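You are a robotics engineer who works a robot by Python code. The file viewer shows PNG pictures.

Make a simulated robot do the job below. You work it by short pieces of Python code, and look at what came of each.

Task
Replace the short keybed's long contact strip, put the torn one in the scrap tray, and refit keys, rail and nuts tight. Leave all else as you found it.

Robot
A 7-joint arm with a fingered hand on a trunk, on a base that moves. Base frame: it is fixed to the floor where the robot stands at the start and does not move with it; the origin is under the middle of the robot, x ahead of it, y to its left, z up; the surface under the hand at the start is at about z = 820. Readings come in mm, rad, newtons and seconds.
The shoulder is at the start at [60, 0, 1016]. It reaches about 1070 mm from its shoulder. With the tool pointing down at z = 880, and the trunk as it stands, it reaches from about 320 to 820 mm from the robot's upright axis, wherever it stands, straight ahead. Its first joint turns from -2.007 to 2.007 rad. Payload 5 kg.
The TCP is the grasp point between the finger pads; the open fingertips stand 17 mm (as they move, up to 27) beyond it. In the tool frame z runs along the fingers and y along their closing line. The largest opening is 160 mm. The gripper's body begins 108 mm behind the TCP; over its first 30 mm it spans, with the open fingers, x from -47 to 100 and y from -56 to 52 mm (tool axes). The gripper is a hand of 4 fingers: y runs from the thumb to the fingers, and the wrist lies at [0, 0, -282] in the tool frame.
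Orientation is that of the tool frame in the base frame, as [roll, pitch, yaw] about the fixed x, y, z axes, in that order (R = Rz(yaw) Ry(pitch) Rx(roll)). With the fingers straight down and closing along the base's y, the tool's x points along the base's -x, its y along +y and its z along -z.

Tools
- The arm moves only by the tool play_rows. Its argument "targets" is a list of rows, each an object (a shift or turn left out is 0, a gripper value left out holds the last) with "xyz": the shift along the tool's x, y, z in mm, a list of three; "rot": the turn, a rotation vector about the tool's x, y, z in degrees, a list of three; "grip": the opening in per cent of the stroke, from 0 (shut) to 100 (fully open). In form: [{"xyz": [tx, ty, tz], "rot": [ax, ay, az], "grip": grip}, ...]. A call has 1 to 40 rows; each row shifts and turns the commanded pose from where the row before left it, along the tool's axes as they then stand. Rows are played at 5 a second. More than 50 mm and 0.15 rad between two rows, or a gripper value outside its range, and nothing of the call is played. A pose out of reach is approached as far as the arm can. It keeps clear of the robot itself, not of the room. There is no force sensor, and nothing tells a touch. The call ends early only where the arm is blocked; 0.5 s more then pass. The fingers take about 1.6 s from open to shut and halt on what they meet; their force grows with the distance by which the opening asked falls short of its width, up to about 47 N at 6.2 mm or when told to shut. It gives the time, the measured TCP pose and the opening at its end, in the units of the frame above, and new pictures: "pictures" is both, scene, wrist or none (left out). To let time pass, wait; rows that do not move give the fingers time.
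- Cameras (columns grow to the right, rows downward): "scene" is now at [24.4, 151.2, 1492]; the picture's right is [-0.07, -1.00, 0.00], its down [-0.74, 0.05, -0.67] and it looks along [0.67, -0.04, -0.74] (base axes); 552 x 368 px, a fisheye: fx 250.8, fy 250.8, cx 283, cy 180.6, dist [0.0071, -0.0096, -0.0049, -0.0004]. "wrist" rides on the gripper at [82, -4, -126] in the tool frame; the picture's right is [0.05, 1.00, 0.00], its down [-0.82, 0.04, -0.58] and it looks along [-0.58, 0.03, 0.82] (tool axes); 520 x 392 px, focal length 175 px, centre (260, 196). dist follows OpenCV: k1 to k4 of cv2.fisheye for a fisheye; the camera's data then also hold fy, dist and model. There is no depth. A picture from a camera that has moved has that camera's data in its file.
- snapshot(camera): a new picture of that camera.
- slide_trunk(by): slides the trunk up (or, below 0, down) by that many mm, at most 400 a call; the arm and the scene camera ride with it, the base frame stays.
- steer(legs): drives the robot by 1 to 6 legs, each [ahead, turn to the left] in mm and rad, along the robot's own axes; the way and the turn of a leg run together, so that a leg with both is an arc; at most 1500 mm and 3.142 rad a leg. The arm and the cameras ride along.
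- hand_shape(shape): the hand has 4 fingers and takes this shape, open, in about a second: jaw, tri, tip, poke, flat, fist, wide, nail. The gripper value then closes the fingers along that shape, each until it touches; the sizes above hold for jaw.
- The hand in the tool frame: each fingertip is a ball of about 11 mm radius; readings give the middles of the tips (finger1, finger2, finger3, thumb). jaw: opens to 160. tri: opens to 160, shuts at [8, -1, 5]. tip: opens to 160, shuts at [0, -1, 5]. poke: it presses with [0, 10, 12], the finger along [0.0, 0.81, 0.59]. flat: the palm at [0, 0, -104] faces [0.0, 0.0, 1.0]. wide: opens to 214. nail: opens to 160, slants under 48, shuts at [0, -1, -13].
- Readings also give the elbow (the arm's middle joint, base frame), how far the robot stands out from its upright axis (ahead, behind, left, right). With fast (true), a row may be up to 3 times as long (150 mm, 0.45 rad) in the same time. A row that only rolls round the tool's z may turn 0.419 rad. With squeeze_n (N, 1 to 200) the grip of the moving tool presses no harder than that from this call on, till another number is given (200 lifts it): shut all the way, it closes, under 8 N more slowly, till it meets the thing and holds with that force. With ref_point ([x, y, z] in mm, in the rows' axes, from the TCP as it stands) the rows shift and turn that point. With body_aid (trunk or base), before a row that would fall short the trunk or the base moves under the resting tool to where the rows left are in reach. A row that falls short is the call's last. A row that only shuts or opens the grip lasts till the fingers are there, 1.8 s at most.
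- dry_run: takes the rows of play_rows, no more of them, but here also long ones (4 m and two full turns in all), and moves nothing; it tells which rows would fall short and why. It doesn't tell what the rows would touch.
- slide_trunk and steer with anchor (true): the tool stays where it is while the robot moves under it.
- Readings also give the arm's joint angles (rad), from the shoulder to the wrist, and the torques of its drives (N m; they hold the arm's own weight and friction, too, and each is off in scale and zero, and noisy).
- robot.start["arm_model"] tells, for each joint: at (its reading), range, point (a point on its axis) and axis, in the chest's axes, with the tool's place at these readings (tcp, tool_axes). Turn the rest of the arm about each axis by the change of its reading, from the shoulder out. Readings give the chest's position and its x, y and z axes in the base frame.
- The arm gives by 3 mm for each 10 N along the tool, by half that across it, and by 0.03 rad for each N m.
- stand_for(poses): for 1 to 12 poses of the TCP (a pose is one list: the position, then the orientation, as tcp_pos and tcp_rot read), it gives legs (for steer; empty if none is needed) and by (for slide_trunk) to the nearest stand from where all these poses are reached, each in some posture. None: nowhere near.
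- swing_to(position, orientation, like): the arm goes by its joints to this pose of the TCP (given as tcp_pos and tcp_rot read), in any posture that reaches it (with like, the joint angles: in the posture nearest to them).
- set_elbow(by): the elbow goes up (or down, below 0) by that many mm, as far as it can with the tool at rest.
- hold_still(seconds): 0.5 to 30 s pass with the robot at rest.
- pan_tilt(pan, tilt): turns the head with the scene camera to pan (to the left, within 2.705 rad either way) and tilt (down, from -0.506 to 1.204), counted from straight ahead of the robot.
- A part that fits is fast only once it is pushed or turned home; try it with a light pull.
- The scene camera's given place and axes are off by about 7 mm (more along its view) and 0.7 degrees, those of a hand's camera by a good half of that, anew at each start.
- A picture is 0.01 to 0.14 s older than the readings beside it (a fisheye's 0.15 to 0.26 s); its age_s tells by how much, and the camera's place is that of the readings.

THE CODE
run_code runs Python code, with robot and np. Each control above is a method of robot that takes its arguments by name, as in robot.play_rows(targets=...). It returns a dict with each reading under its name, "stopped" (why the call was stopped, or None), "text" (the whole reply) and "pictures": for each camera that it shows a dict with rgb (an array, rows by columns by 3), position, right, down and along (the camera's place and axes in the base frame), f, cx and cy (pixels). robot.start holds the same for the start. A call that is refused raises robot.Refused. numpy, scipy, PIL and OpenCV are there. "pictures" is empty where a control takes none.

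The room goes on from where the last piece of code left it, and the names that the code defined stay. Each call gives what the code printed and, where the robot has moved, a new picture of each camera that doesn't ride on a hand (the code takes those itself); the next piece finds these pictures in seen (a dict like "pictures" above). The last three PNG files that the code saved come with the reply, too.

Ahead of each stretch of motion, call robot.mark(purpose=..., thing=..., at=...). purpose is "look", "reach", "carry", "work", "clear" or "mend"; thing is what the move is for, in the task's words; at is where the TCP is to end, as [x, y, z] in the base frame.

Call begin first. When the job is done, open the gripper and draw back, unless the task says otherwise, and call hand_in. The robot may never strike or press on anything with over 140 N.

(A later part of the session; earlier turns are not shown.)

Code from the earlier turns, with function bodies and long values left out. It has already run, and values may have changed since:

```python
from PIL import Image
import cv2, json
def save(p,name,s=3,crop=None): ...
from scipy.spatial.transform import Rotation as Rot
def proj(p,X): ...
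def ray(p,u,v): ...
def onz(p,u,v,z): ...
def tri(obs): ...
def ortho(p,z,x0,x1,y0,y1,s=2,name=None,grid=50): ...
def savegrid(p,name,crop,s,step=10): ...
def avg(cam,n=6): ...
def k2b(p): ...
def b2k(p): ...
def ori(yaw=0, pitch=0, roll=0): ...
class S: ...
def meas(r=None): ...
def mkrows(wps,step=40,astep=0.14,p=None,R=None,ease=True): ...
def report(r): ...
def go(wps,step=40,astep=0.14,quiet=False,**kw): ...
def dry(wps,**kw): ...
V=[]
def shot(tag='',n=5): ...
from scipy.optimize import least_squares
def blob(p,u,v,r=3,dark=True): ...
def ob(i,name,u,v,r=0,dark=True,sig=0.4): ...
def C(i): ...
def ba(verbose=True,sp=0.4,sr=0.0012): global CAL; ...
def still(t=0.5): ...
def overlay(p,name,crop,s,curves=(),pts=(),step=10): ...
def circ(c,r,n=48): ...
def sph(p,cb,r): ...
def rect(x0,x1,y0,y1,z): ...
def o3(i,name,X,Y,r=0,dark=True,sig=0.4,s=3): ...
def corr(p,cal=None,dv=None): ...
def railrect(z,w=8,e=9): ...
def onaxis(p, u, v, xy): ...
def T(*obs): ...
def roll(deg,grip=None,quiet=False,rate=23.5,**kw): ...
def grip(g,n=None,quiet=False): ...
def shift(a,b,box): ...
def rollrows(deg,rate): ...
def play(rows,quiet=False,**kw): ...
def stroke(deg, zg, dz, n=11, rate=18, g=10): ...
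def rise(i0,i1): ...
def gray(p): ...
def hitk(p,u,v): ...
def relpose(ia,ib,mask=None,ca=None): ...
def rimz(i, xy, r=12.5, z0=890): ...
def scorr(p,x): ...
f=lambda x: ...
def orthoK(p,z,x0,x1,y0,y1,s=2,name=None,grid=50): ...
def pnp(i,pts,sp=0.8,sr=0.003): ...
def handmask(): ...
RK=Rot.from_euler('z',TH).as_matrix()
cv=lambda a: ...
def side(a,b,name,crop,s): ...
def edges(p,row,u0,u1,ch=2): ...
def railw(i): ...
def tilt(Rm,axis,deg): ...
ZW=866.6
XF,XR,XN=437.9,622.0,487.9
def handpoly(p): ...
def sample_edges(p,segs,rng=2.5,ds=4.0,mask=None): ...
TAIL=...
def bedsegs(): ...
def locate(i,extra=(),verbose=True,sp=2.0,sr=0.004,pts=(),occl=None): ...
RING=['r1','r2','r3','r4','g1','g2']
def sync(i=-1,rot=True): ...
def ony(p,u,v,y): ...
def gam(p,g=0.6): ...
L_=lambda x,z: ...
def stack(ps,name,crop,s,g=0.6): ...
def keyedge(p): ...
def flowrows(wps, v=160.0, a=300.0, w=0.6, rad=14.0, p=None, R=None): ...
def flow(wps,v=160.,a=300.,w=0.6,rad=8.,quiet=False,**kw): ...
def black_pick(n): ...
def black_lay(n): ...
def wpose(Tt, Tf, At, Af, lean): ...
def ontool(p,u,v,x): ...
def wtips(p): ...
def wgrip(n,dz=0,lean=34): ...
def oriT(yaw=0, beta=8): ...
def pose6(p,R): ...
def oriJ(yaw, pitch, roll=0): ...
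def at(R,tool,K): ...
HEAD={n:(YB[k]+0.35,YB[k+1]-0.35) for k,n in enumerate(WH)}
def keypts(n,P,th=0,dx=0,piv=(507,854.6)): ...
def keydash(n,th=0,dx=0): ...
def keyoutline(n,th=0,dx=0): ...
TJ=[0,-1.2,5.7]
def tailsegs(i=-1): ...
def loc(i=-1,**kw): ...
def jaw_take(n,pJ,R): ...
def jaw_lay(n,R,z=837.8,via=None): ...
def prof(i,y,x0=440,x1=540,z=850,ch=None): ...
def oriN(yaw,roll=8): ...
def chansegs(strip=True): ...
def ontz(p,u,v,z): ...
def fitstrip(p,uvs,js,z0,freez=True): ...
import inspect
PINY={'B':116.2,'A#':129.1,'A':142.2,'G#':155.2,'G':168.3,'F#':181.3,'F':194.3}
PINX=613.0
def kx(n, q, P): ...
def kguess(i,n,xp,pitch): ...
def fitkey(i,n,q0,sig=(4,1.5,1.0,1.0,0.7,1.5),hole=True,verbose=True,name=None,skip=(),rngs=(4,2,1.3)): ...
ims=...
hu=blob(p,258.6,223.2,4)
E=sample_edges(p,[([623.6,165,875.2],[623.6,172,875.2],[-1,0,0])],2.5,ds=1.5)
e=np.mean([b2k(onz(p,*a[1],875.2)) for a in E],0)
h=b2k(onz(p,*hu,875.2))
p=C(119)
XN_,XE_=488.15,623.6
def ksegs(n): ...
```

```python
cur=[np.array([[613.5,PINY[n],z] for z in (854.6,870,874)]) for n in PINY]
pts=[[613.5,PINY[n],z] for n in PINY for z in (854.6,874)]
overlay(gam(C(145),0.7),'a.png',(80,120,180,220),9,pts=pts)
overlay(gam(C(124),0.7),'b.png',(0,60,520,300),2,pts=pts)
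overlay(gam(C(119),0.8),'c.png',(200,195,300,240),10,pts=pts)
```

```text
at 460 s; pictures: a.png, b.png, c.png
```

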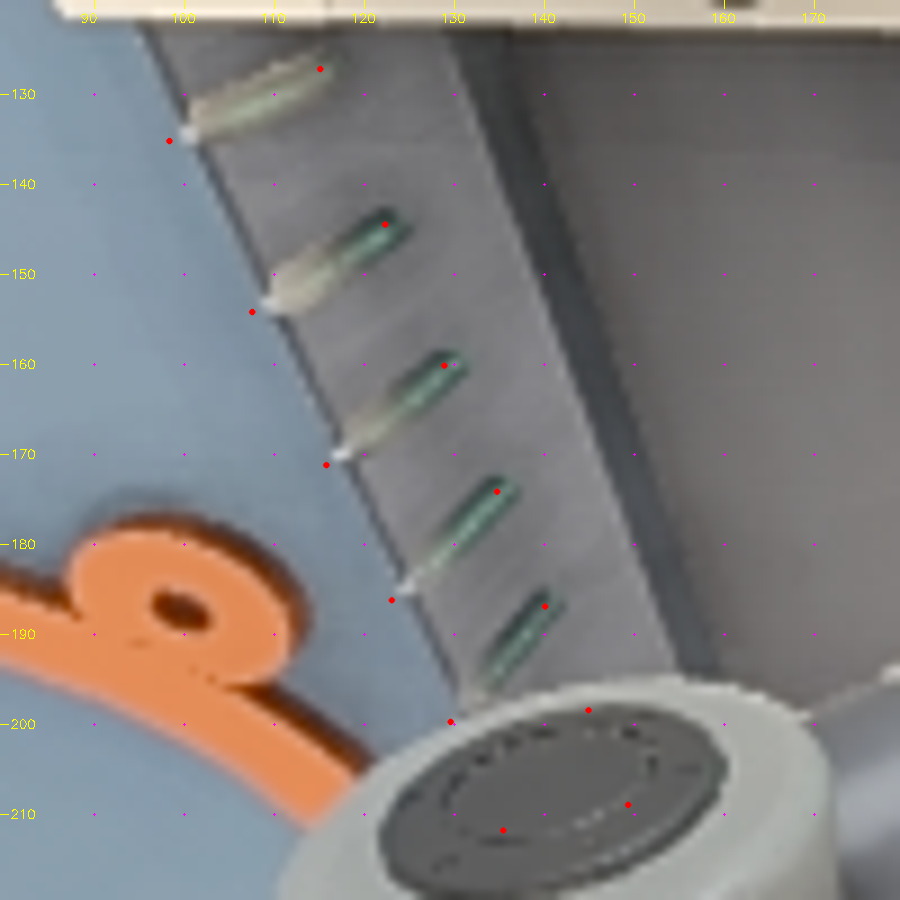

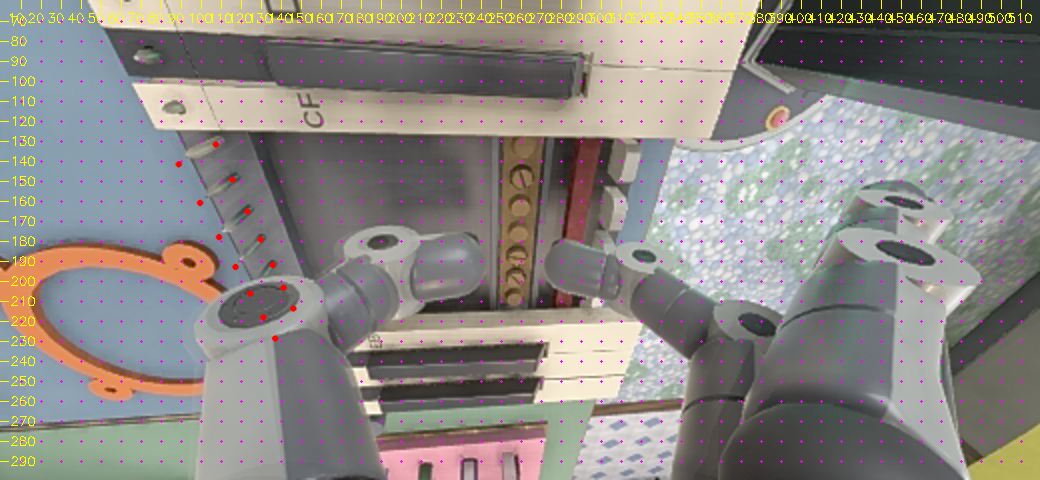

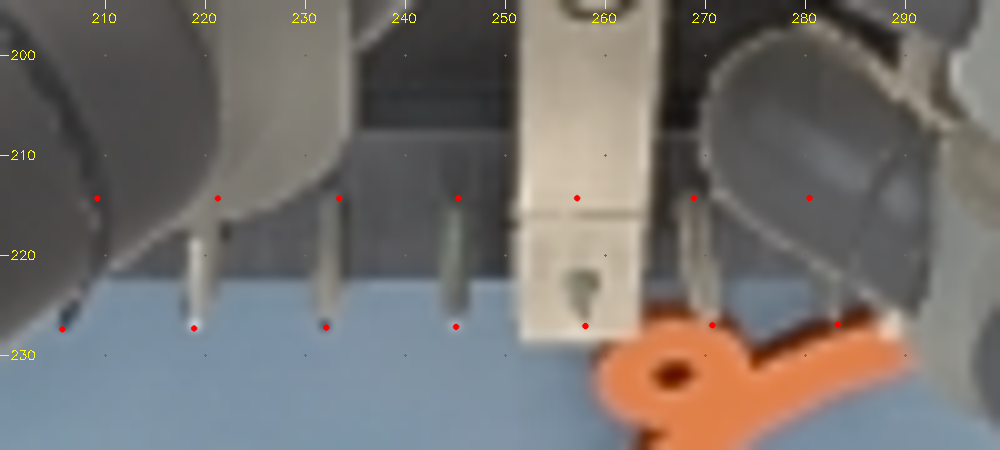

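```python
PINX=614.2
PINY['G']=168.45
src=inspect.getsource(fitkey).replace("for j,(a,b,d) in enumerate(S0):\n            if j in skip: continue","for j,sg in enumerate(S0):\n            if j in skip or sg is None: continue\n            a,b,d=sg").replace("sig=(4,1.5,1.0,1.0,0.7,1.5)","sig=(4,1.5,1.5,0.6,0.4,1.5)").replace("skip=()","skip=(0,)")
exec(src); FITKEY_SRC=src
for i,n,xp,pt,hl,sk in ((119,'G',562,0,False,(0,)),(120,'G',562,0,False,(0,)),(121,'G',562,0,True,(0,)),(95,'F',588,7.5,True,(1,2)),(96,'F',588,7.5,True,(1,2)),(105,'B',588,7.5,True,(0,3)),(106,'B',588,7.5,True,(0,3)),(114,'A',588,7.5,True,(0,)),(115,'A',588,7.5,True,(0,))):
    fitkey(i,n,kguess(i,n,xp,pt),hole=hl,skip=sk,name='k%d.png'%i if i in (95,105,114) else None)
```

```text
G jaw open mouth [614.31 168.27 854.44] rpy [-0.02  0.21 -0.12] front top [438.  166.8 865.8] | dy head 0.14 {1: (32, -0.03), 2: (5, 0.01), 3: (7, -0.04), 4: (7, 0.1), 6: (2, -0.06), 7: (3, 0.03)} 
G jaw grip mouth [614.29 168.41 854.05] rpy [-0.13  0.03 -0.44] front top [438.  167.9 866. ] | dy head 1.15 {1: (14, -0.06), 2: (5, 0.04), 3: (6, 0.14), 4: (7, 0.08), 6: (2, -0.16), 7: (3, 0.1)} 
G jaw up8 mouth [613.35 168.5  863.57] rpy [-0.1  -0.91  0.07] front top [437.3 166.4 878.4] | dy head -0.12 {1: (14, -0.04), 2: (5, 0.03), 3: (7, 0.02), 4: (7, 0.11), 6: (2, -0.28), 7: (3, 0.19)} [0.   0.01]
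F jaw grip mouth [620.27 194.77 871.82] rpy [-0.07  6.47  0.34] front top [443.8 188.8 863.9] | dy head -0.4 {0: (19, -0.03), 3: (11, -0.77), 4: (11, -0.3), 5: (12, -0.05), 7: (5, -0.87)} [-7.35  0.07]
F jaw up8 mouth [614.95 195.3  878.46] rpy [0.44 7.66 0.3 ] front top [438.7 189.3 866.8] | dy head 0.1 {0: (19, 0.26), 3: (11, -0.2), 4: (11, 0.08), 5: (12, 0.03), 7: (5, 0.09)} [ 0.55 -0.01]
B jaw grip mouth [621.36 115.45 869.4 ] rpy [-0.08  7.59 -0.67] front top [445.1 122.4 858. ] | dy head 1.03 {1: (17, 0.03), 2: (4, -0.07), 4: (2, -0.2)} [ 0.02 -0.04]
B jaw up8 mouth [621.35 115.22 877.91] rpy [-0.13  7.73 -0.58] front top [445.1 121.9 866.1] | dy head 0.58 {1: (17, 0.04), 2: (3, 0.04), 4: (2, -0.42), 6: (3, -0.25)} [0.03 0.01]
A jaw grip mouth [619.8  143.41 872.54] rpy [-0.02  7.47  0.13] front top [443.4 144.6 861.5] | dy head 0.87 {1: (18, 0.02), 2: (5, -0.04), 4: (1, -0.74), 6: (2, -0.17), 7: (2, 0.07)} [ 0.01 -0.05]
A jaw up8 mouth [620.62 142.01 879.92] rpy [-0.31  7.62 -0.08] front top [444.3 144.  868.4] | dy head 0.09 {1: (16, 0.05), 2: (5, -0.01), 4: (2, -0.4), 6: (2, 0.14), 7: (2, -0.16)} [ 0.03 -0.02]
at 460 s; pictures: k95.png, k105.png, k114.png
```

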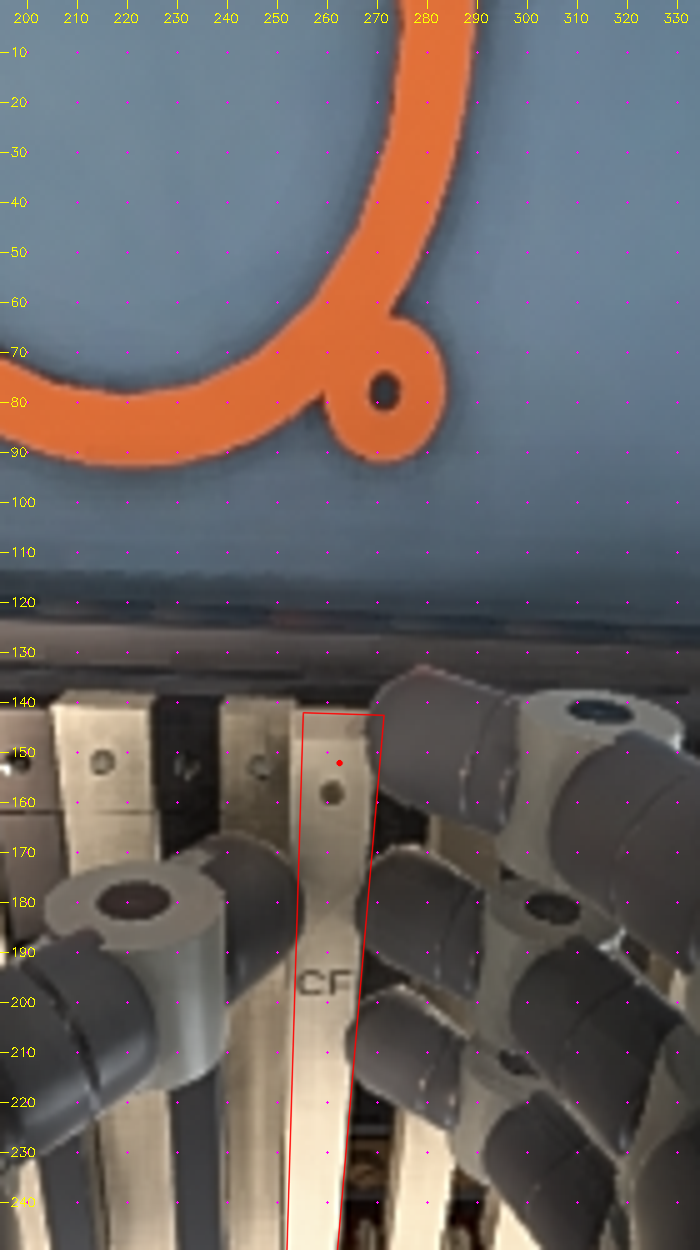

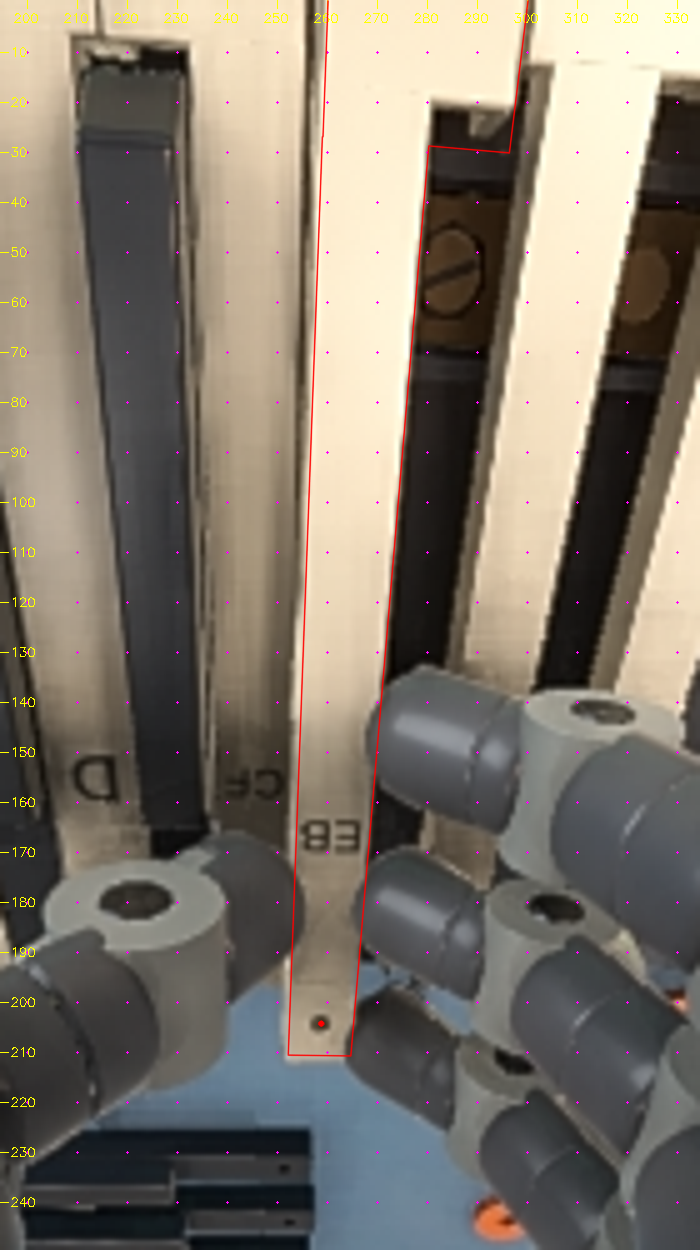

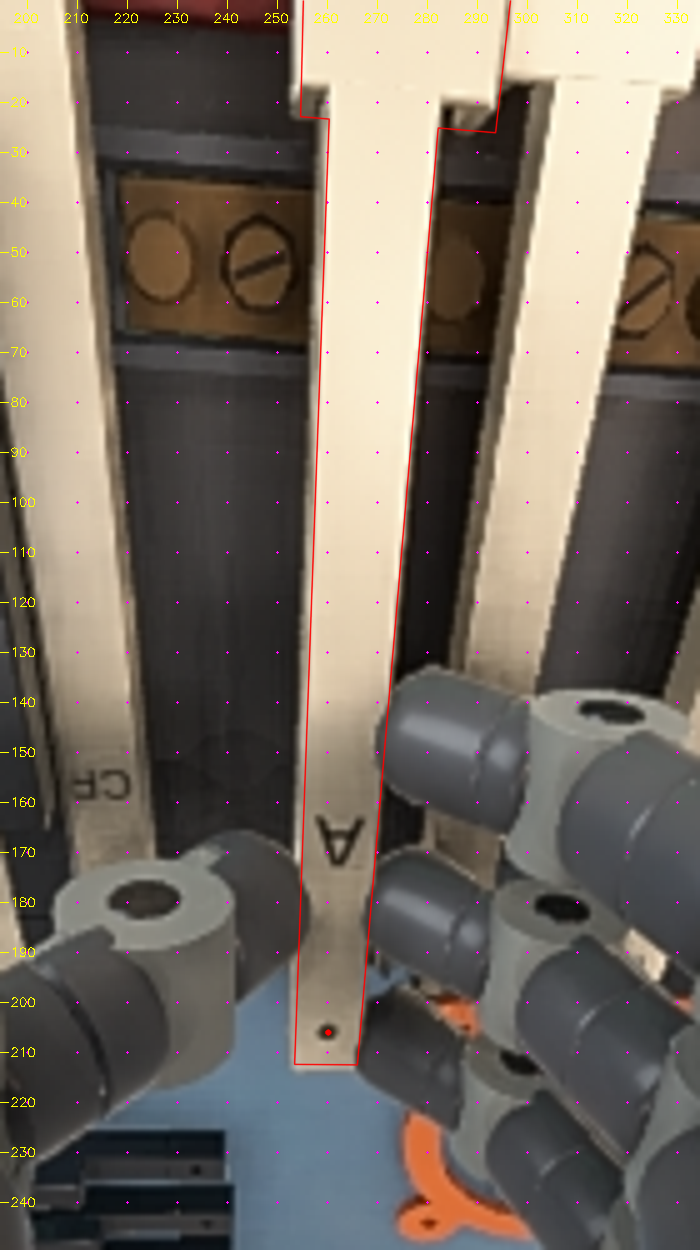

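```python
for i,n,xp,pt,hl,sk in ((95,'F',593,6.5,True,(1,2)),(96,'F',593,6.5,True,(1,2)),(104,'B',591,6.5,True,(0,3)),(105,'B',591,6.5,True,(0,3)),(106,'B',591,6.5,True,(0,3)),(113,'A',590,6.5,True,(0,)),(114,'A',590,6.5,True,(0,)),(115,'A',590,6.5,True,(0,))):
    q0=kguess(i,n,xp,pt); q0[2]+=3
    q=fitkey(i,n,q0,hole=hl,skip=sk,sig=(4,1.5,2,0.6,0.8,1.5),rngs=(2.5,2,1.3),name='k%d.png'%i if i in (95,105,114) else None)
    p=C(i); print('     tcp',b2k(p['tp']).round(1),'under@480',kx(n,q,[480,0,854.6])[2].round(1), 'hole in tool',(p['tR'].T@(k2b(kx(n,q,[PINX,PINY[n],ZW]))-p['tp'])).round(1))
```

```text
F jaw grip mouth [614.31 195.   869.09] rpy [0.26 6.97 0.58] front top [437.9 188.2 859.6] | dy head -0.87 {0: (20, 0.22), 3: (11, -0.57), 4: (11, -0.07), 5: (12, 0.02), 7: (5, 0.01)} [0.64 0.02]
     tcp [592.4 194.5 884.5] under@480 851.9 hole in tool [20.  -0.6  5.2]
F jaw up8 mouth [615.06 195.36 878.75] rpy [0.5  7.73 0.32] front top [438.8 189.3 866.9] | dy head 0.11 {0: (19, 0.26), 3: (11, -0.2), 4: (11, 0.07), 5: (12, 0.03), 7: (5, 0.12)} [ 0.52 -0.01]
     tcp [592.7 194.9 893.2] under@480 859.0 hole in tool [20.4 -0.5  4.4]
B jaw open mouth [618.11 115.03 872.86] rpy [-0.04  6.9  -0.12] front top [441.7 120.3 863.6] | dy head -0.83 {1: (32, 0.02), 2: (5, -0.04), 4: (1, -0.92), 6: (5, 0.0)} [ 0.07 -0.03]
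     tcp [591.7 116.3 885.7] under@480 856.8 hole in tool [-24.8  -1.4   2.9]
B jaw grip mouth [620.09 115.35 870.67] rpy [-0.13  7.34 -0.59] front top [443.8 122.1 860. ] | dy head 0.73 {1: (17, 0.04), 2: (4, -0.09), 4: (2, -0.38), 6: (2, -0.01)} [ 0.02 -0.06]
     tcp [591.7 116.1 884.9] under@480 853.8 hole in tool [-26.6  -0.9   4.5]
B jaw up8 mouth [620.53 115.14 878.63] rpy [-0.13  7.18 -0.52] front top [444.2 121.7 868.5] | dy head 0.34 {1: (17, 0.02), 2: (4, -0.01), 4: (1, -0.7)} [-0. -0.]
     tcp [592.8 116.  892.1] under@480 862.1 hole in tool [-26.   -0.9   3.7]
A jaw open mouth [616.76 141.24 872.65] rpy [-0.19  6.44 -0.44] front top [440.2 144.3 864.8] | dy head 0.25 {1: (32, 0.0), 2: (5, -0.09), 3: (1, 0.04), 4: (1, -0.78), 6: (3, 0.09), 7: (2, -0.14)} [-0.05 -0.09]
     tcp [590.7 144.2 886.1] under@480 858.0 hole in tool [-24.5  -3.1   3.4]
A jaw grip mouth [617.84 143.13 874.22] rpy [-0.42  5.74  0.41] front top [441.2 143.6 868.5] | dy head -0.06 {1: (18, 0.01), 2: (5, -0.02), 3: (1, 0.58), 6: (3, 0.31), 7: (2, -0.54)} [-0.03 -0.01]
     tcp [591.2 142.6 884.3] under@480 861.8 hole in tool [-25.5   0.4   0.4]
A jaw up8 mouth [618.51 141.74 881.81] rpy [-0.54  6.28  0.13] front top [442.  143.1 874.4] | dy head -0.7 {1: (16, 0.05), 2: (5, -0.01), 3: (1, 0.88), 4: (1, -0.91), 6: (3, 0.25), 7: (2, -0.59)} [-0.01 -0.01]
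     tcp [591.9 141.3 891.7] under@480 868.5 hole in tool [-25.4   0.4   0.2]
at 460 s; pictures: k95.png, k105.png, k114.png
```

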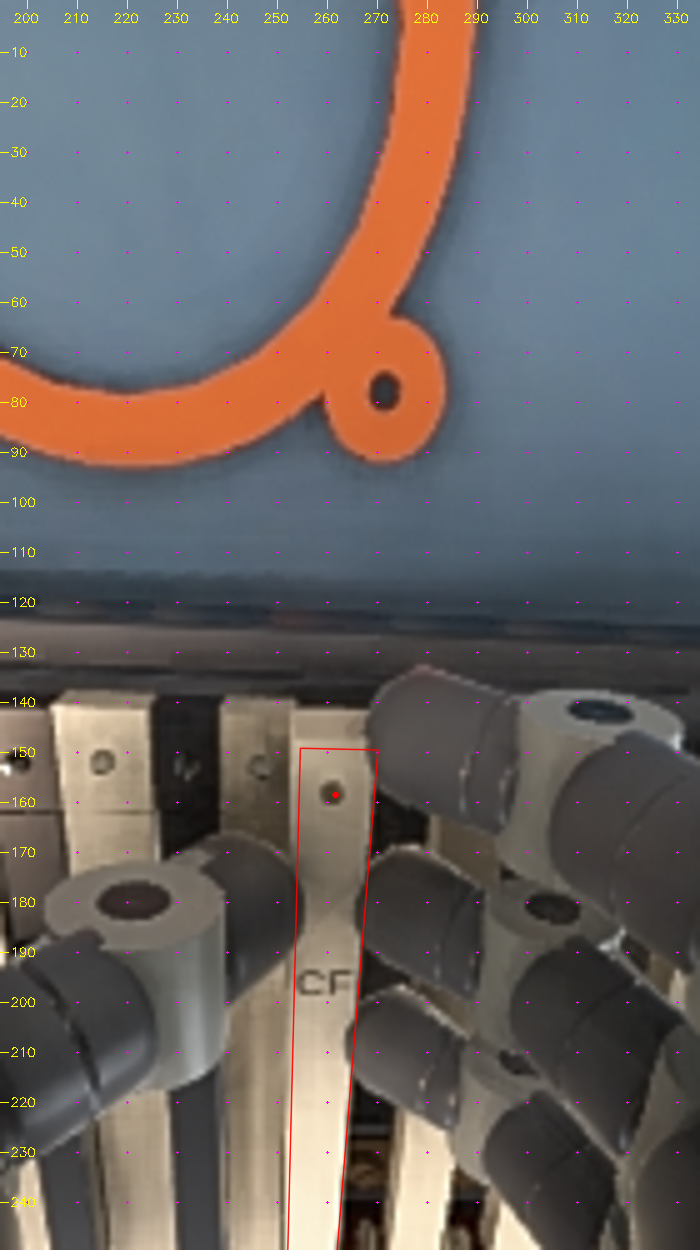

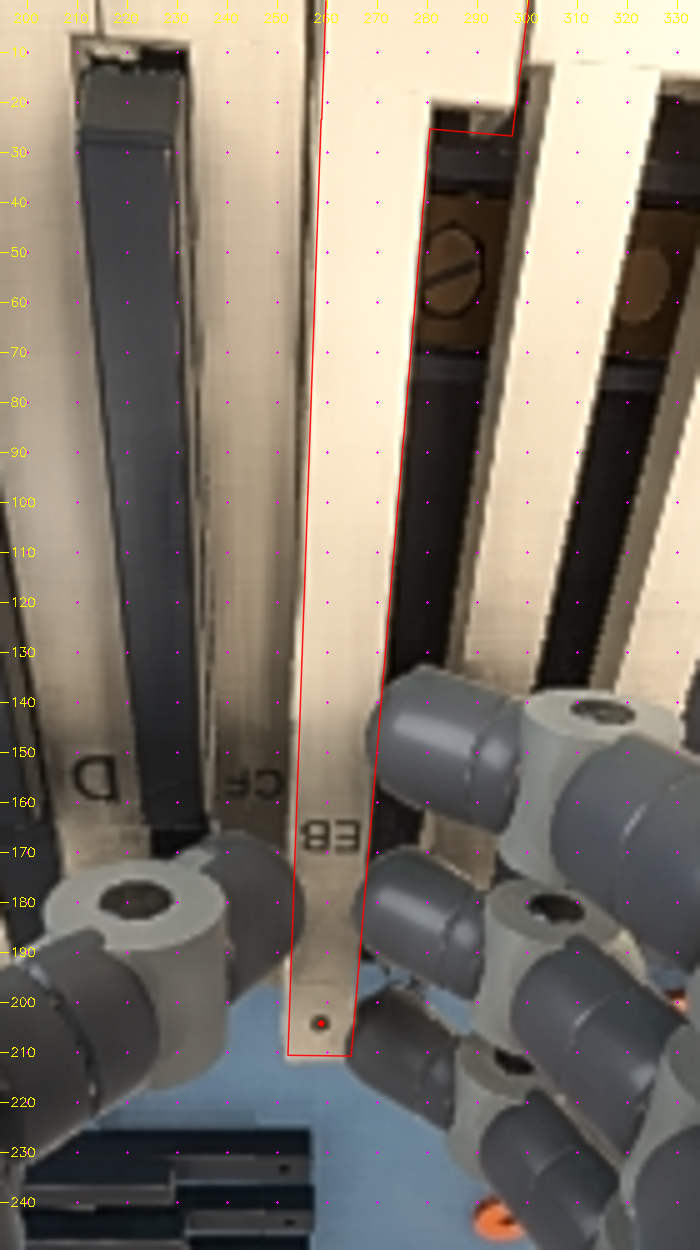

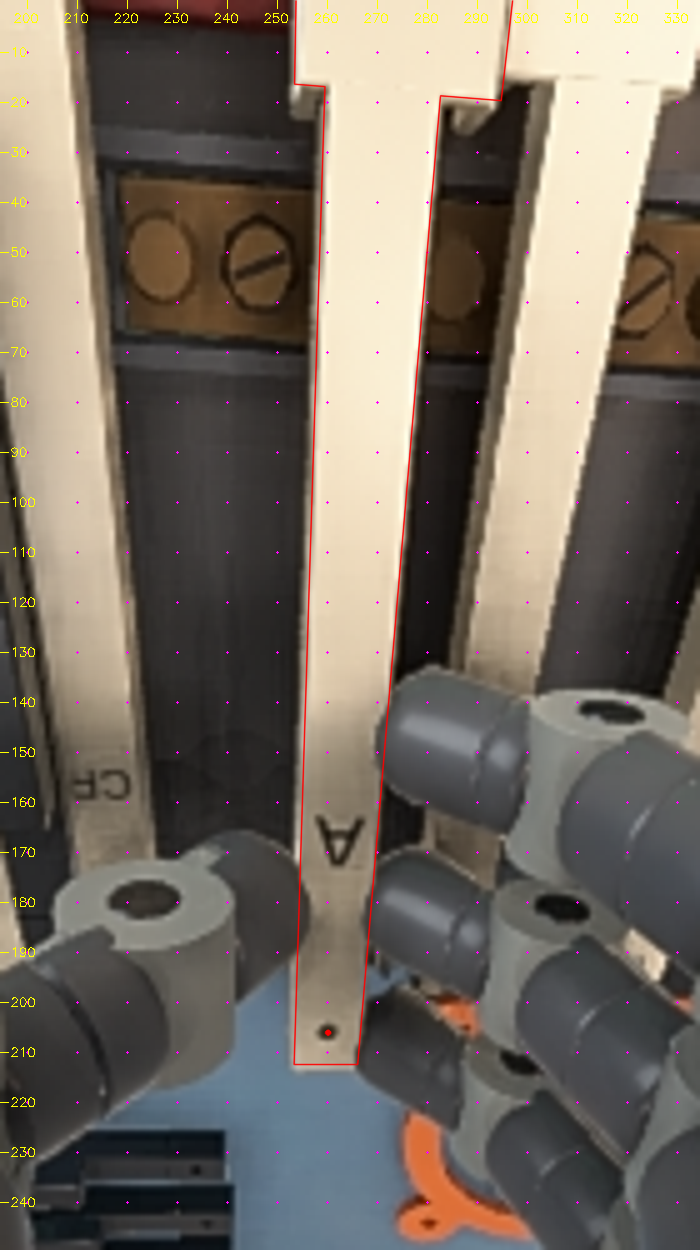

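```python
src=FITKEY_SRC.replace("E=sample_edges(p,[(A,B,d)],rng,","E=sample_edges(p,[(A,B,d)],(xr if (j in (6,7) and rng==rngs[0]) else rng),").replace("rngs=(4,2,1.3)","rngs=(3,2,1.3),xr=8").replace("loss='soft_l1'","loss='linear' if rng==rngs[0] else 'soft_l1'")
exec(src); FITKEY2=src
def intool(i,n,q):
    p=C(i); T=lambda P:(p['tR'].T@(k2b(kx(n,q,P))-p['tp']))
    return T([PINX,PINY[n],ZW]).round(2),T([XN_,PINY[n],ZW]).round(2)
QT={}
for i,n,xp,pt,hl,sk in ((105,'B',590,6.5,True,(0,3)),(122,'G',562,0,True,(0,)),(123,'G',562,0,True,(0,)),(107,'B',590,0,True,(0,)),(108,'B',590,0,True,(0,)),(116,'A',590,0,True,(0,)),(117,'A',590,0,True,(0,)),(98,'F',593,0,True,(1,2)),(99,'F',593,0,True,(1,2))):
    q0=kguess(i,n,xp,pt)
    if n!='G': q0[2]+=2
    q=fitkey(i,n,q0,hole=hl,skip=sk,sig=(4,1.5,2,0.6,0.8,1.5),name='k%d.png'%i if i in (123,108,99) else None); QT[n]=q
    print('     tcp',b2k(C(i)['tp']).round(1),'in tool',*intool(i,n,q))
```

```text
B jaw grip mouth [618.1  115.21 872.6 ] rpy [-0.01  6.57 -0.45] front top [441.6 121.5 864.3] | dy head 0.22 {1: (19, 0.01), 2: (3, -0.12), 4: (1, -1.02), 6: (5, 0.01)} [-0.   -0.07]
     tcp [591.7 116.1 884.9] in tool [-24.95  -0.94   2.44] [101.03  -0.49   6.55]
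G down mouth [ 608.11 -134.8   822.14] rpy [-0.15 -1.49  0.6 ] front top [ 432.2 -138.5  838.7] | dy head -304.79 {1: (15, -0.06), 2: (5, 0.07), 3: (5, 0.03), 4: (7, 0.06), 6: (2, -0.11), 7: (3, 0.08)} [-0.12  0.02]
     tcp [ 556.5 -135.4  839.6] in tool [-51.99   0.27   5.28] [74.02 -0.8   2.43]
G rel mouth [ 609.19 -131.49  821.  ] rpy [-0.01  0.09  1.39] front top [ 433.  -137.6  832.7] | dy head -303.59 {1: (32, -0.05), 2: (5, 0.0), 3: (7, -0.07), 4: (7, 0.15), 6: (2, -0.16), 7: (3, 0.1)} [-0.03 -0.01]
     tcp [ 557.1 -133.7  837.7] in tool [-52.1    1.81   4.83] [73.92 -1.05  4.84]
B down mouth [ 607.97 -180.99  823.72] rpy [-0.03 -0.09 -0.53] front top [ 431.7 -174.5  836. ] | dy head -295.78 {1: (18, 0.03), 2: (4, -0.02), 3: (1, 0.28), 4: (1, -0.65), 6: (5, 0.0)} [ 0.   -0.01]
     tcp [ 583.  -179.6  839.2] in tool [-25.05  -1.27   2.83] [100.97  -1.15   5.67]
B rel mouth [ 606.68 -177.11  821.12] rpy [-0.02 -0.52  0.2 ] front top [ 430.5 -172.8  834.7] | dy head -293.84 {1: (27, 0.04), 2: (5, -0.16), 3: (1, 0.2), 4: (1, -0.31), 6: (5, 0.0)} [ 0.13 -0.15]
     tcp [ 582.  -177.2  839.1] in tool [-24.94   0.05   5.39] [101.09  -1.16   7.22]
A down mouth [ 667.82 -304.22  826.33] rpy [-0.75  1.02  0.91] front top [ 491.3 -305.2  835.2] | dy head -448.66 {1: (18, -0.02), 2: (5, -0.07), 3: (1, -0.18), 4: (1, -0.43), 6: (3, 0.47), 7: (2, -0.72)} [-0.09 -0.11]
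     tcp [ 642.5 -304.7  838.6] in tool [-25.08   0.58  -0.02] [100.9   -1.13   3.79]
A rel mouth [ 668.11 -300.74  822.11] rpy [-0.05 -0.29  0.53] front top [ 491.9 -300.7  835. ] | dy head -444.33 {1: (25, 0.02), 2: (5, -0.12), 3: (1, 0.01), 4: (1, -0.17), 6: (3, 0.0), 7: (2, -0.0)} [ 0.02 -0.13]
     tcp [ 643.1 -302.7  838.7] in tool [-25.19   1.69   4.27] [100.85   0.91   5.61]
F down mouth [ 606.07 -218.85  827.33] rpy [0.32 1.81 0.03] front top [ 429.5 -224.   833.7] | dy head -413.3 {0: (19, 0.17), 3: (11, -0.04), 4: (11, 0.13), 5: (12, 0.01), 7: (5, 0.0)} [0.21 0.  ]
     tcp [ 583.2 -220.   840.3] in tool [22.5  -1.12  0.29] [-103.33   -1.48    7.79]
F rel mouth [ 604.66 -220.51  821.64] rpy [ 0.14 -0.25 -0.6 ] front top [ 428.4 -223.7  834.4] | dy head -413.26 {0: (27, 0.12), 3: (11, -0.01), 4: (11, 0.19), 5: (12, 0.1), 7: (5, 0.5)} [ 0.36 -0.04]
     tcp [ 582.7 -220.2  840.1] in tool [22.15  0.11  5.83] [-103.85   -1.32    8.89]
at 460 s; pictures: k123.png, k108.png, k99.png
```

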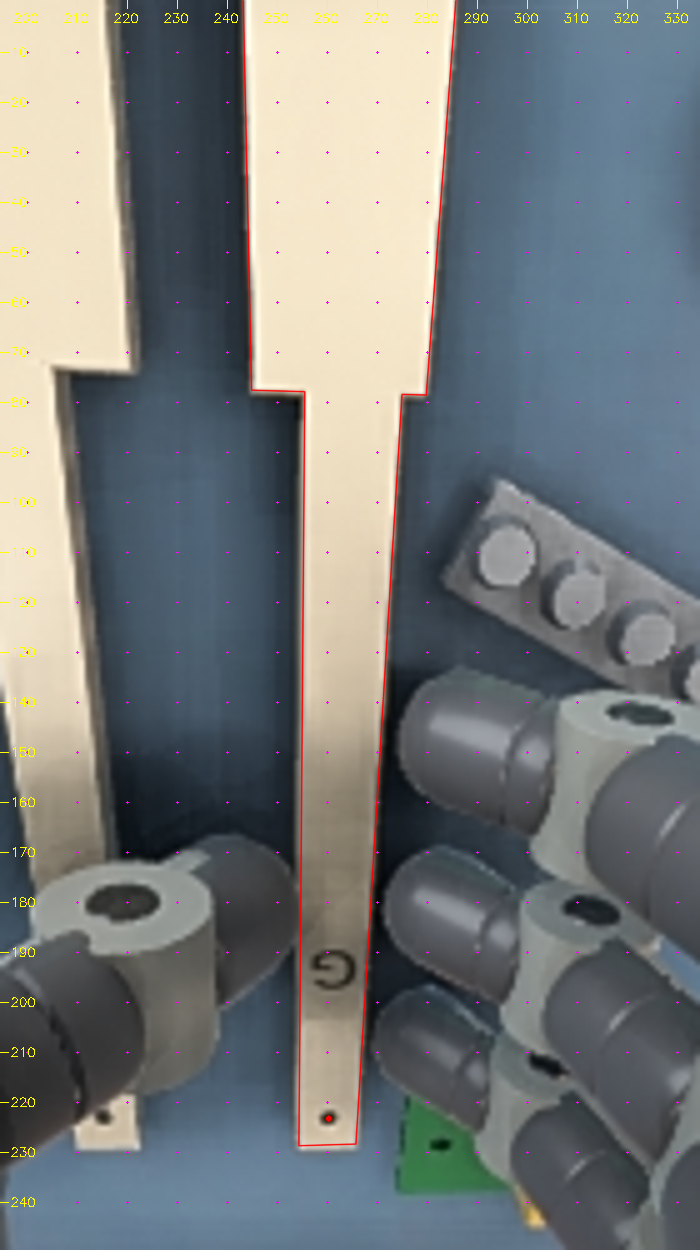

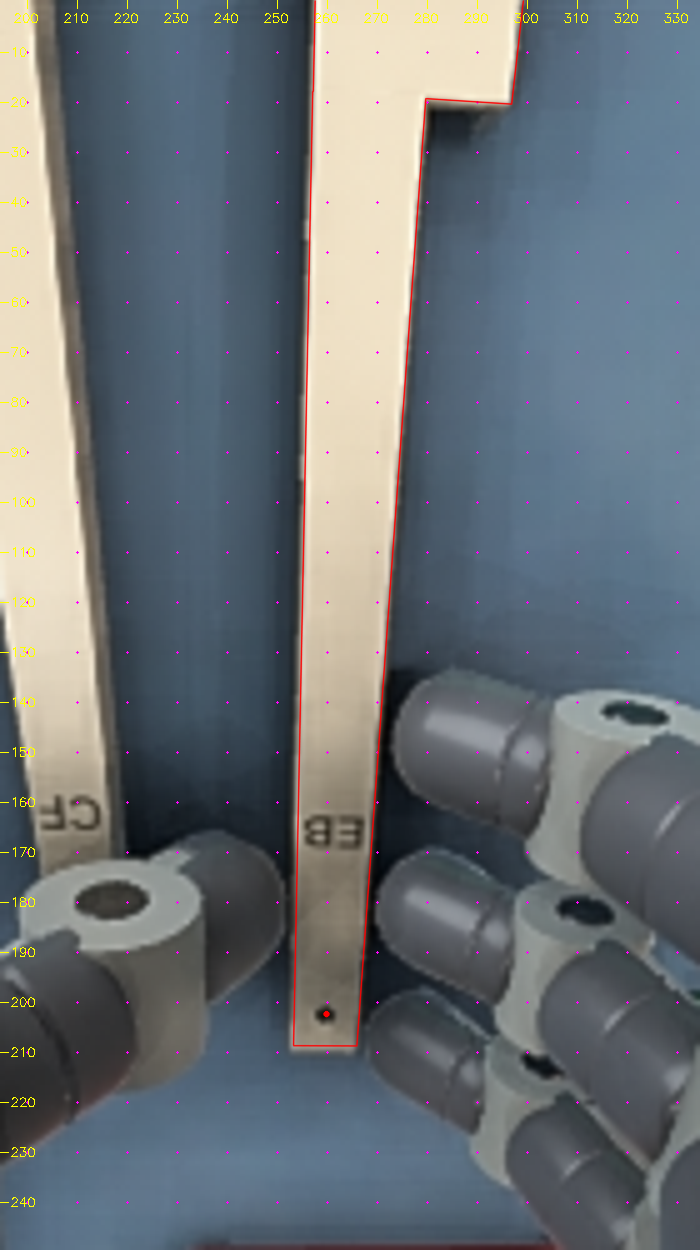

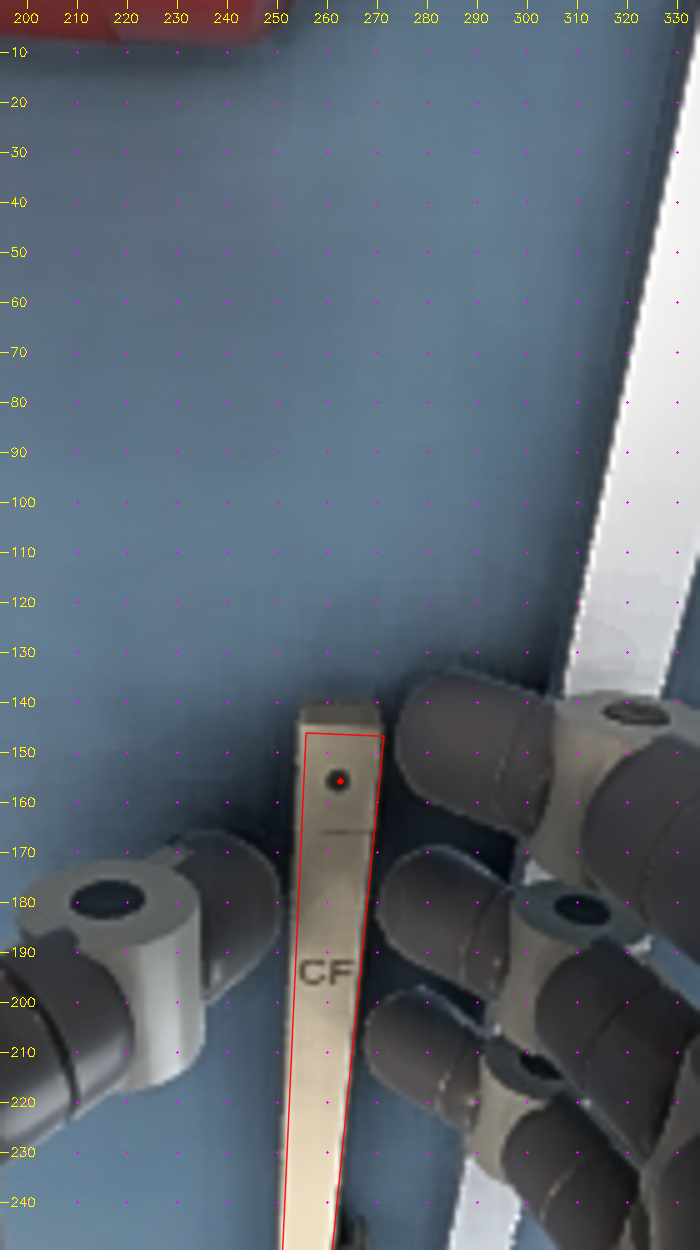

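```python
p0=b2k(S.p)
robot.mark(purpose='clear',thing='new contact strip',at=list(k2b([p0[0],p0[1],910])))
flow([dict(p=[p0[0],p0[1],858],v=40),dict(p=[p0[0],p0[1],910],v=120)],a=250,quiet=True)
shot('strip in',6); p=locate(-1,extra=chansegs(),pts=RING)
overlay(p,'a.png',(200,90,330,250),7,pts=[[506.4,155.2+13*j,854.7] for j in range(-3,4)])
def tablegrip(n,q,xp,R0):
    R=tilt(R0,[0,0,1],q[5]-0.4); return at(R,[0,-0.8,5.2],[*kx(n,q,[xp,PINY[n],ZW])[:2],833.6]),R
pG,RGt=tablegrip('G',QT['G'],562.2,oriJ(0,0,3.5)); print(pG)
robot.mark(purpose='reach',thing='white key G',at=list(k2b(pG)))
S.last=robot.hand_shape(shape='jaw')
flow([dict(p=[pG[0],pG[1],905],R=RGt,g=13),dict(p=pG+[0,0,16],v=90)],v=220,a=300,w=0.7,rad=12)
shot('G t pre',5)
q=fitkey(-1,'G',np.r_[QT['G'][:2],821.6,0,0,QT['G'][5]],sig=(4,3,2,0.4,0.4,1.5),name='b.png')
```

```text
strip in 148 2 res 0.22 tcp [505.3  155.21 910.67] d [ 3.08  1.62 -0.23] [-0.05  0.2  -0.11]
[ 557.18 -132.26  838.84]
t 467.2 K [ 555.5 -132.9  854.4] err [-1.6 -0.7 -0.4] rot err [ 0.14  0.06 -0.15] w 20.4 stop None q [0.881, 1.112, 1.524, 1.859, -1.578, 1.639, -1.506]
G t pre mouth [ 608.55 -131.06  821.29] rpy [ 0.02 -0.16  1.32] front top [ 432.4 -137.   833.8] | dy head -302.99 {1: (32, -0.02), 2: (5, -0.04), 3: (8, -0.01), 4: (8, 0.11), 6: (2, -0.1), 7: (3, 0.07)} [ 0.05 -0.02]
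at 467 s; pictures: scene, a.png, b.png
```

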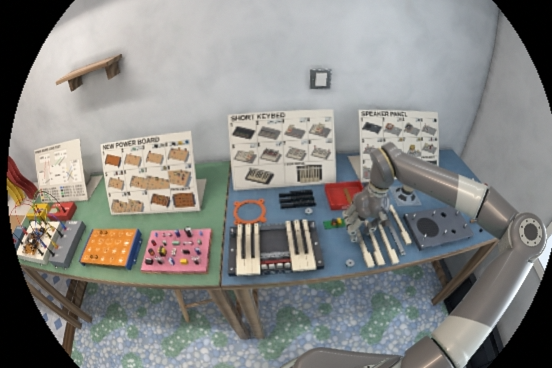

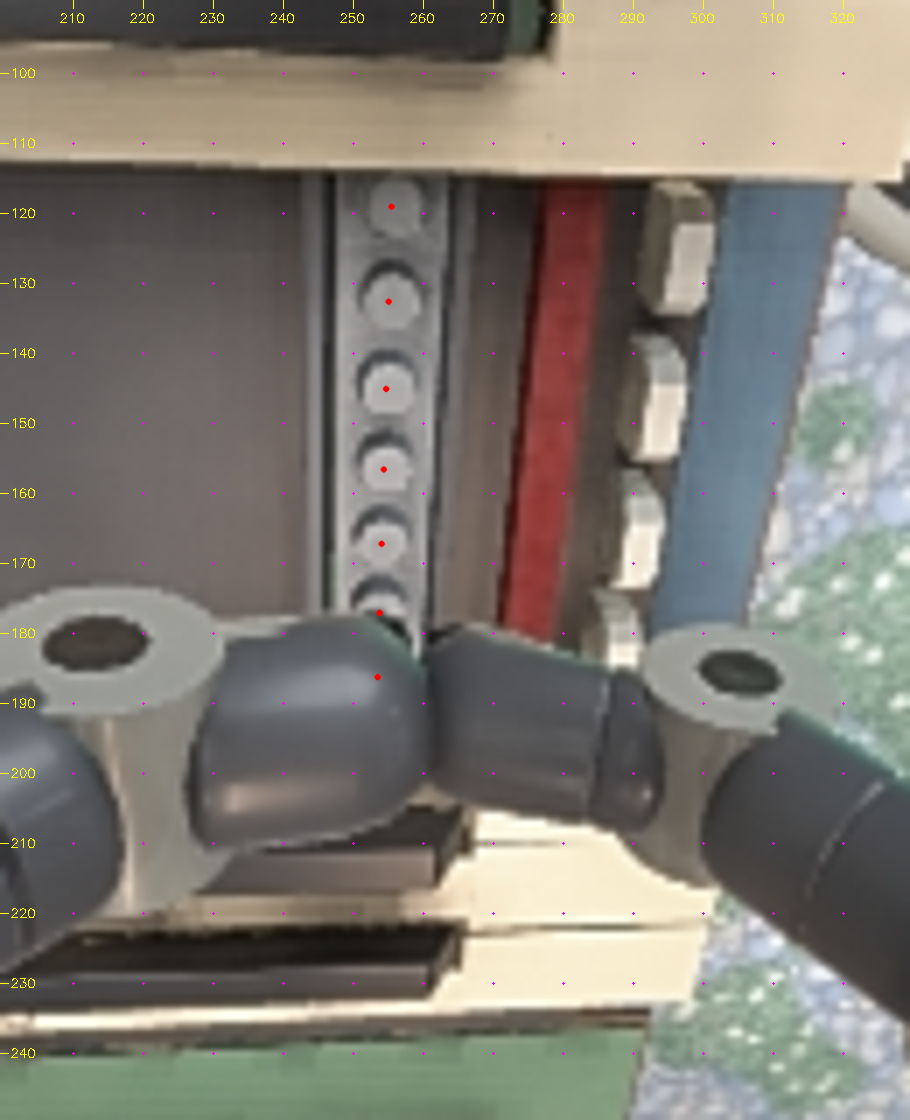

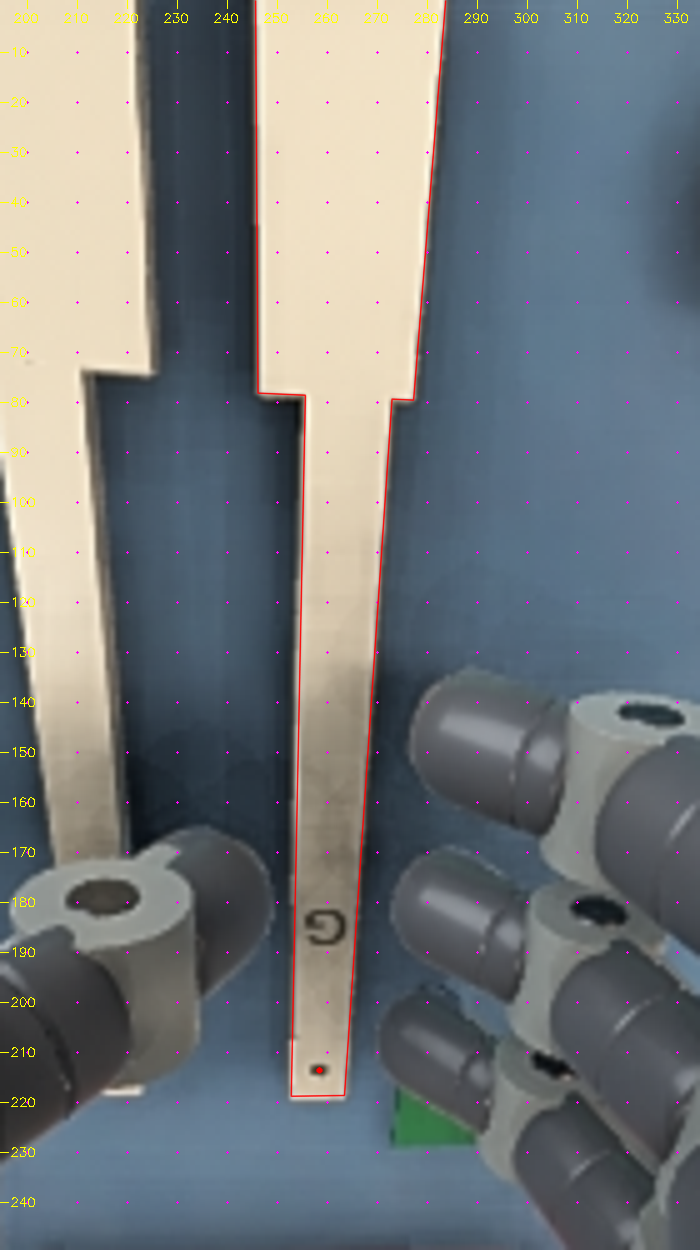

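```python
def white_grab(n,q,xp,R0,skip=(0,),dz=0.0):
    sync(-1,rot=True)
    R=tilt(R0,[0,0,1],q[5]-0.4); pt=at(R,[0,-0.8,5.2+dz],kx(n,q,[xp,PINY[n],ZW])); print('target',pt.round(1))
    flow([dict(p=pt,R=R)],v=30,a=100)
    r=play([{'grip':0}]+[{}]*3,squeeze_n=15); print(r['fingertips'])
    shot(n+' t grip',4); q1=fitkey(-1,n,q,sig=(3,2,2,0.5,0.6,1.5),skip=skip); print(*intool(-1,n,q1))
    k=b2k(S.p); robot.mark(purpose='carry',thing='white key '+n,at=list(k2b([xp,PINY[n],880])))
    flow([dict(p=k+[0,0,14])],v=30,a=100)
    shot(n+' t up',5); q0=q1.copy(); q0[:3]+=b2k(C(-1)['tp']-C(-2)['tp'])
    q2=fitkey(-1,n,q0,sig=(3,2,2,0.5,0.8,1.5),skip=skip,name='b.png'); print(*intool(-1,n,q2)); return q2
qG=white_grab('G',q,562.2,oriJ(0,0,3.5))
```

```text
target [ 556.6 -131.8  838.7]
t 468.3 K [ 555.9 -131.4  840.4] err [-0.7  0.3  1.7] rot err [-0.03 -0.    0.14] w 20.5 stop None q [0.873, 1.14, 1.51, 1.869, -1.604, 1.625, -1.484]
t 469.8 K [ 556.  -131.5  839.9] err [-0.6  0.3  1.2] rot err [ 0.15 -0.11  0.03] w 8.2 stop None q [0.873, 1.14, 1.51, 1.871, -1.604, 1.623, -1.484]
[[29.0, 13.3, 5.9], [0.0, 14.0, 6.3], [-30.4, 14.2, 5.8], [-0.6, -16.0, 3.2]]
G t grip mouth [ 608.33 -131.06  821.45] rpy [ 0.03 -0.04  1.04] front top [ 432.1 -136.2  833.6] | dy head -302.27 {1: (16, -0.08), 2: (5, 0.03), 3: (7, -0.02), 4: (7, 0.12), 6: (2, -0.02), 7: (3, 0.02)} [-0.05  0.02]
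[-52.36  -0.87   6.51] [73.69 -1.06  6.16]
t 470.9 K [ 555.6 -130.3  854.2] err [-0.9  1.5  1.5] rot err [ 0.03 -0.17  0.03] w 8.1 stop None q [0.876, 1.117, 1.525, 1.861, -1.583, 1.641, -1.499]
G t up mouth [ 607.97 -130.1   836.  ] rpy [ 0.06 -0.05  0.84] front top [ 431.7 -134.6  848.1] | dy head -300.76 {1: (15, -0.12), 2: (5, 0.05), 3: (7, -0.01), 4: (7, 0.14), 6: (2, -0.05), 7: (3, 0.03)} [-0.11  0.03]
[-52.31  -1.07   6.31] [73.73 -0.79  5.84]
at 471 s; pictures: scene, b.png
```

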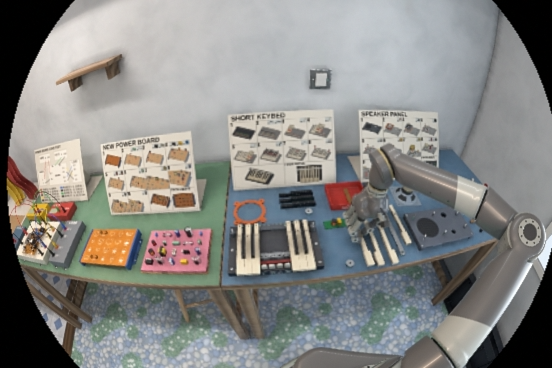

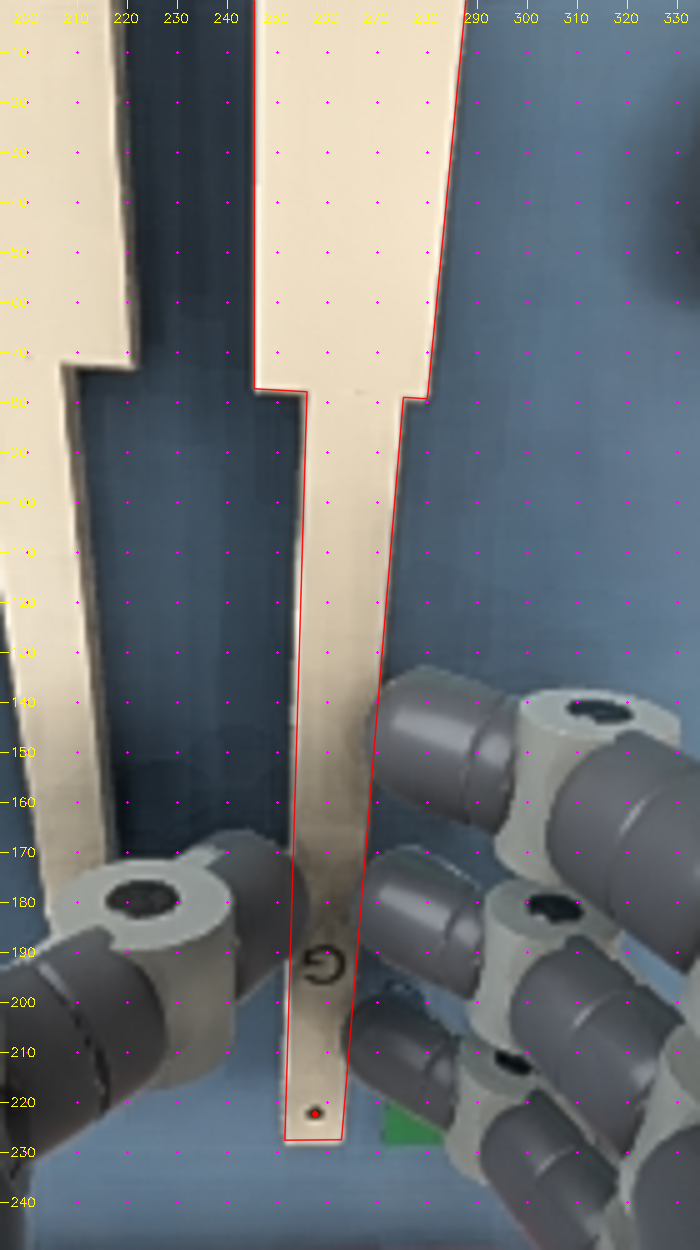

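```python
def KR(q): return Rot.from_euler('xyz',[q[3],-q[4],q[5]],degrees=True).as_matrix()
print(np.allclose(k2b([1,0,0]),RK@[1,0,0]))
def tcp_for(i,qn,qg):
    p=C(i); D=KR(qg)@KR(qn).T
    return np.array(qg[:3])+D@(b2k(p['tp'])-qn[:3]), RK@D@RK.T@p['tR']
def held(i,n,iref,qref,**kw):
    # key pose in view i, started from the in-hand pose of view iref
    a,b=C(iref),C(i); D=RK.T@b['tR']@a['tR'].T@RK
    e=Rot.from_matrix(D@KR(qref)).as_euler('xyz',degrees=True)
    q0=np.r_[b2k(b['tp'])+D@(qref[:3]-b2k(a['tp'])),e[0],-e[1],e[2]]
    q=fitkey(i,n,q0,**{**dict(sig=(2,1.5,1.5,0.5,0.6,1.0),xr=4),**kw}); print('   shift in hand',(q-q0).round(2)); return q
iG=len(V)-1
pt,Rt=tcp_for(iG,qG,[PINX,PINY['G'],877.5,0,0,0]); print(pt)
k=b2k(S.p)
flow([dict(p=[k[0],k[1],912],v=110),dict(p=[pt[0],pt[1],917],R=Rt),dict(p=pt,v=50)],v=200,a=220,w=0.5,rad=8)
shot('G hover',6); loc(); q=held(-1,'G',iG,qG,name='b.png')
```

```text
True
[561.86 169.03 895.66]
t 475.7 K [560.3 170.7 895.7] err [-1.6  1.6  0. ] rot err [ 0.11 -0.18  0.32] w 8.3 stop None q [0.271, 1.063, 1.552, 1.768, -1.559, 1.676, -0.97]
G hover 95 4 res 0.13 tcp [561.49 170.91 896.76] d [1.23 0.24 1.06] [-0.56 -0.22 -0.16]
G hover mouth [614.12 170.39 878.82] rpy [-0.47  0.35  0.26] front top [437.8 167.8 889.7] | dy head 1.34 {1: (15, -0.07), 2: (5, 0.02), 3: (7, -0.0), 4: (7, 0.11), 6: (2, -0.1), 7: (3, 0.07)} [-0.06  0.02]
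   shift in hand [ 0.17  0.06 -0.15 -0.02 -0.04  0.11]
at 476 s; pictures: scene, b.png
```

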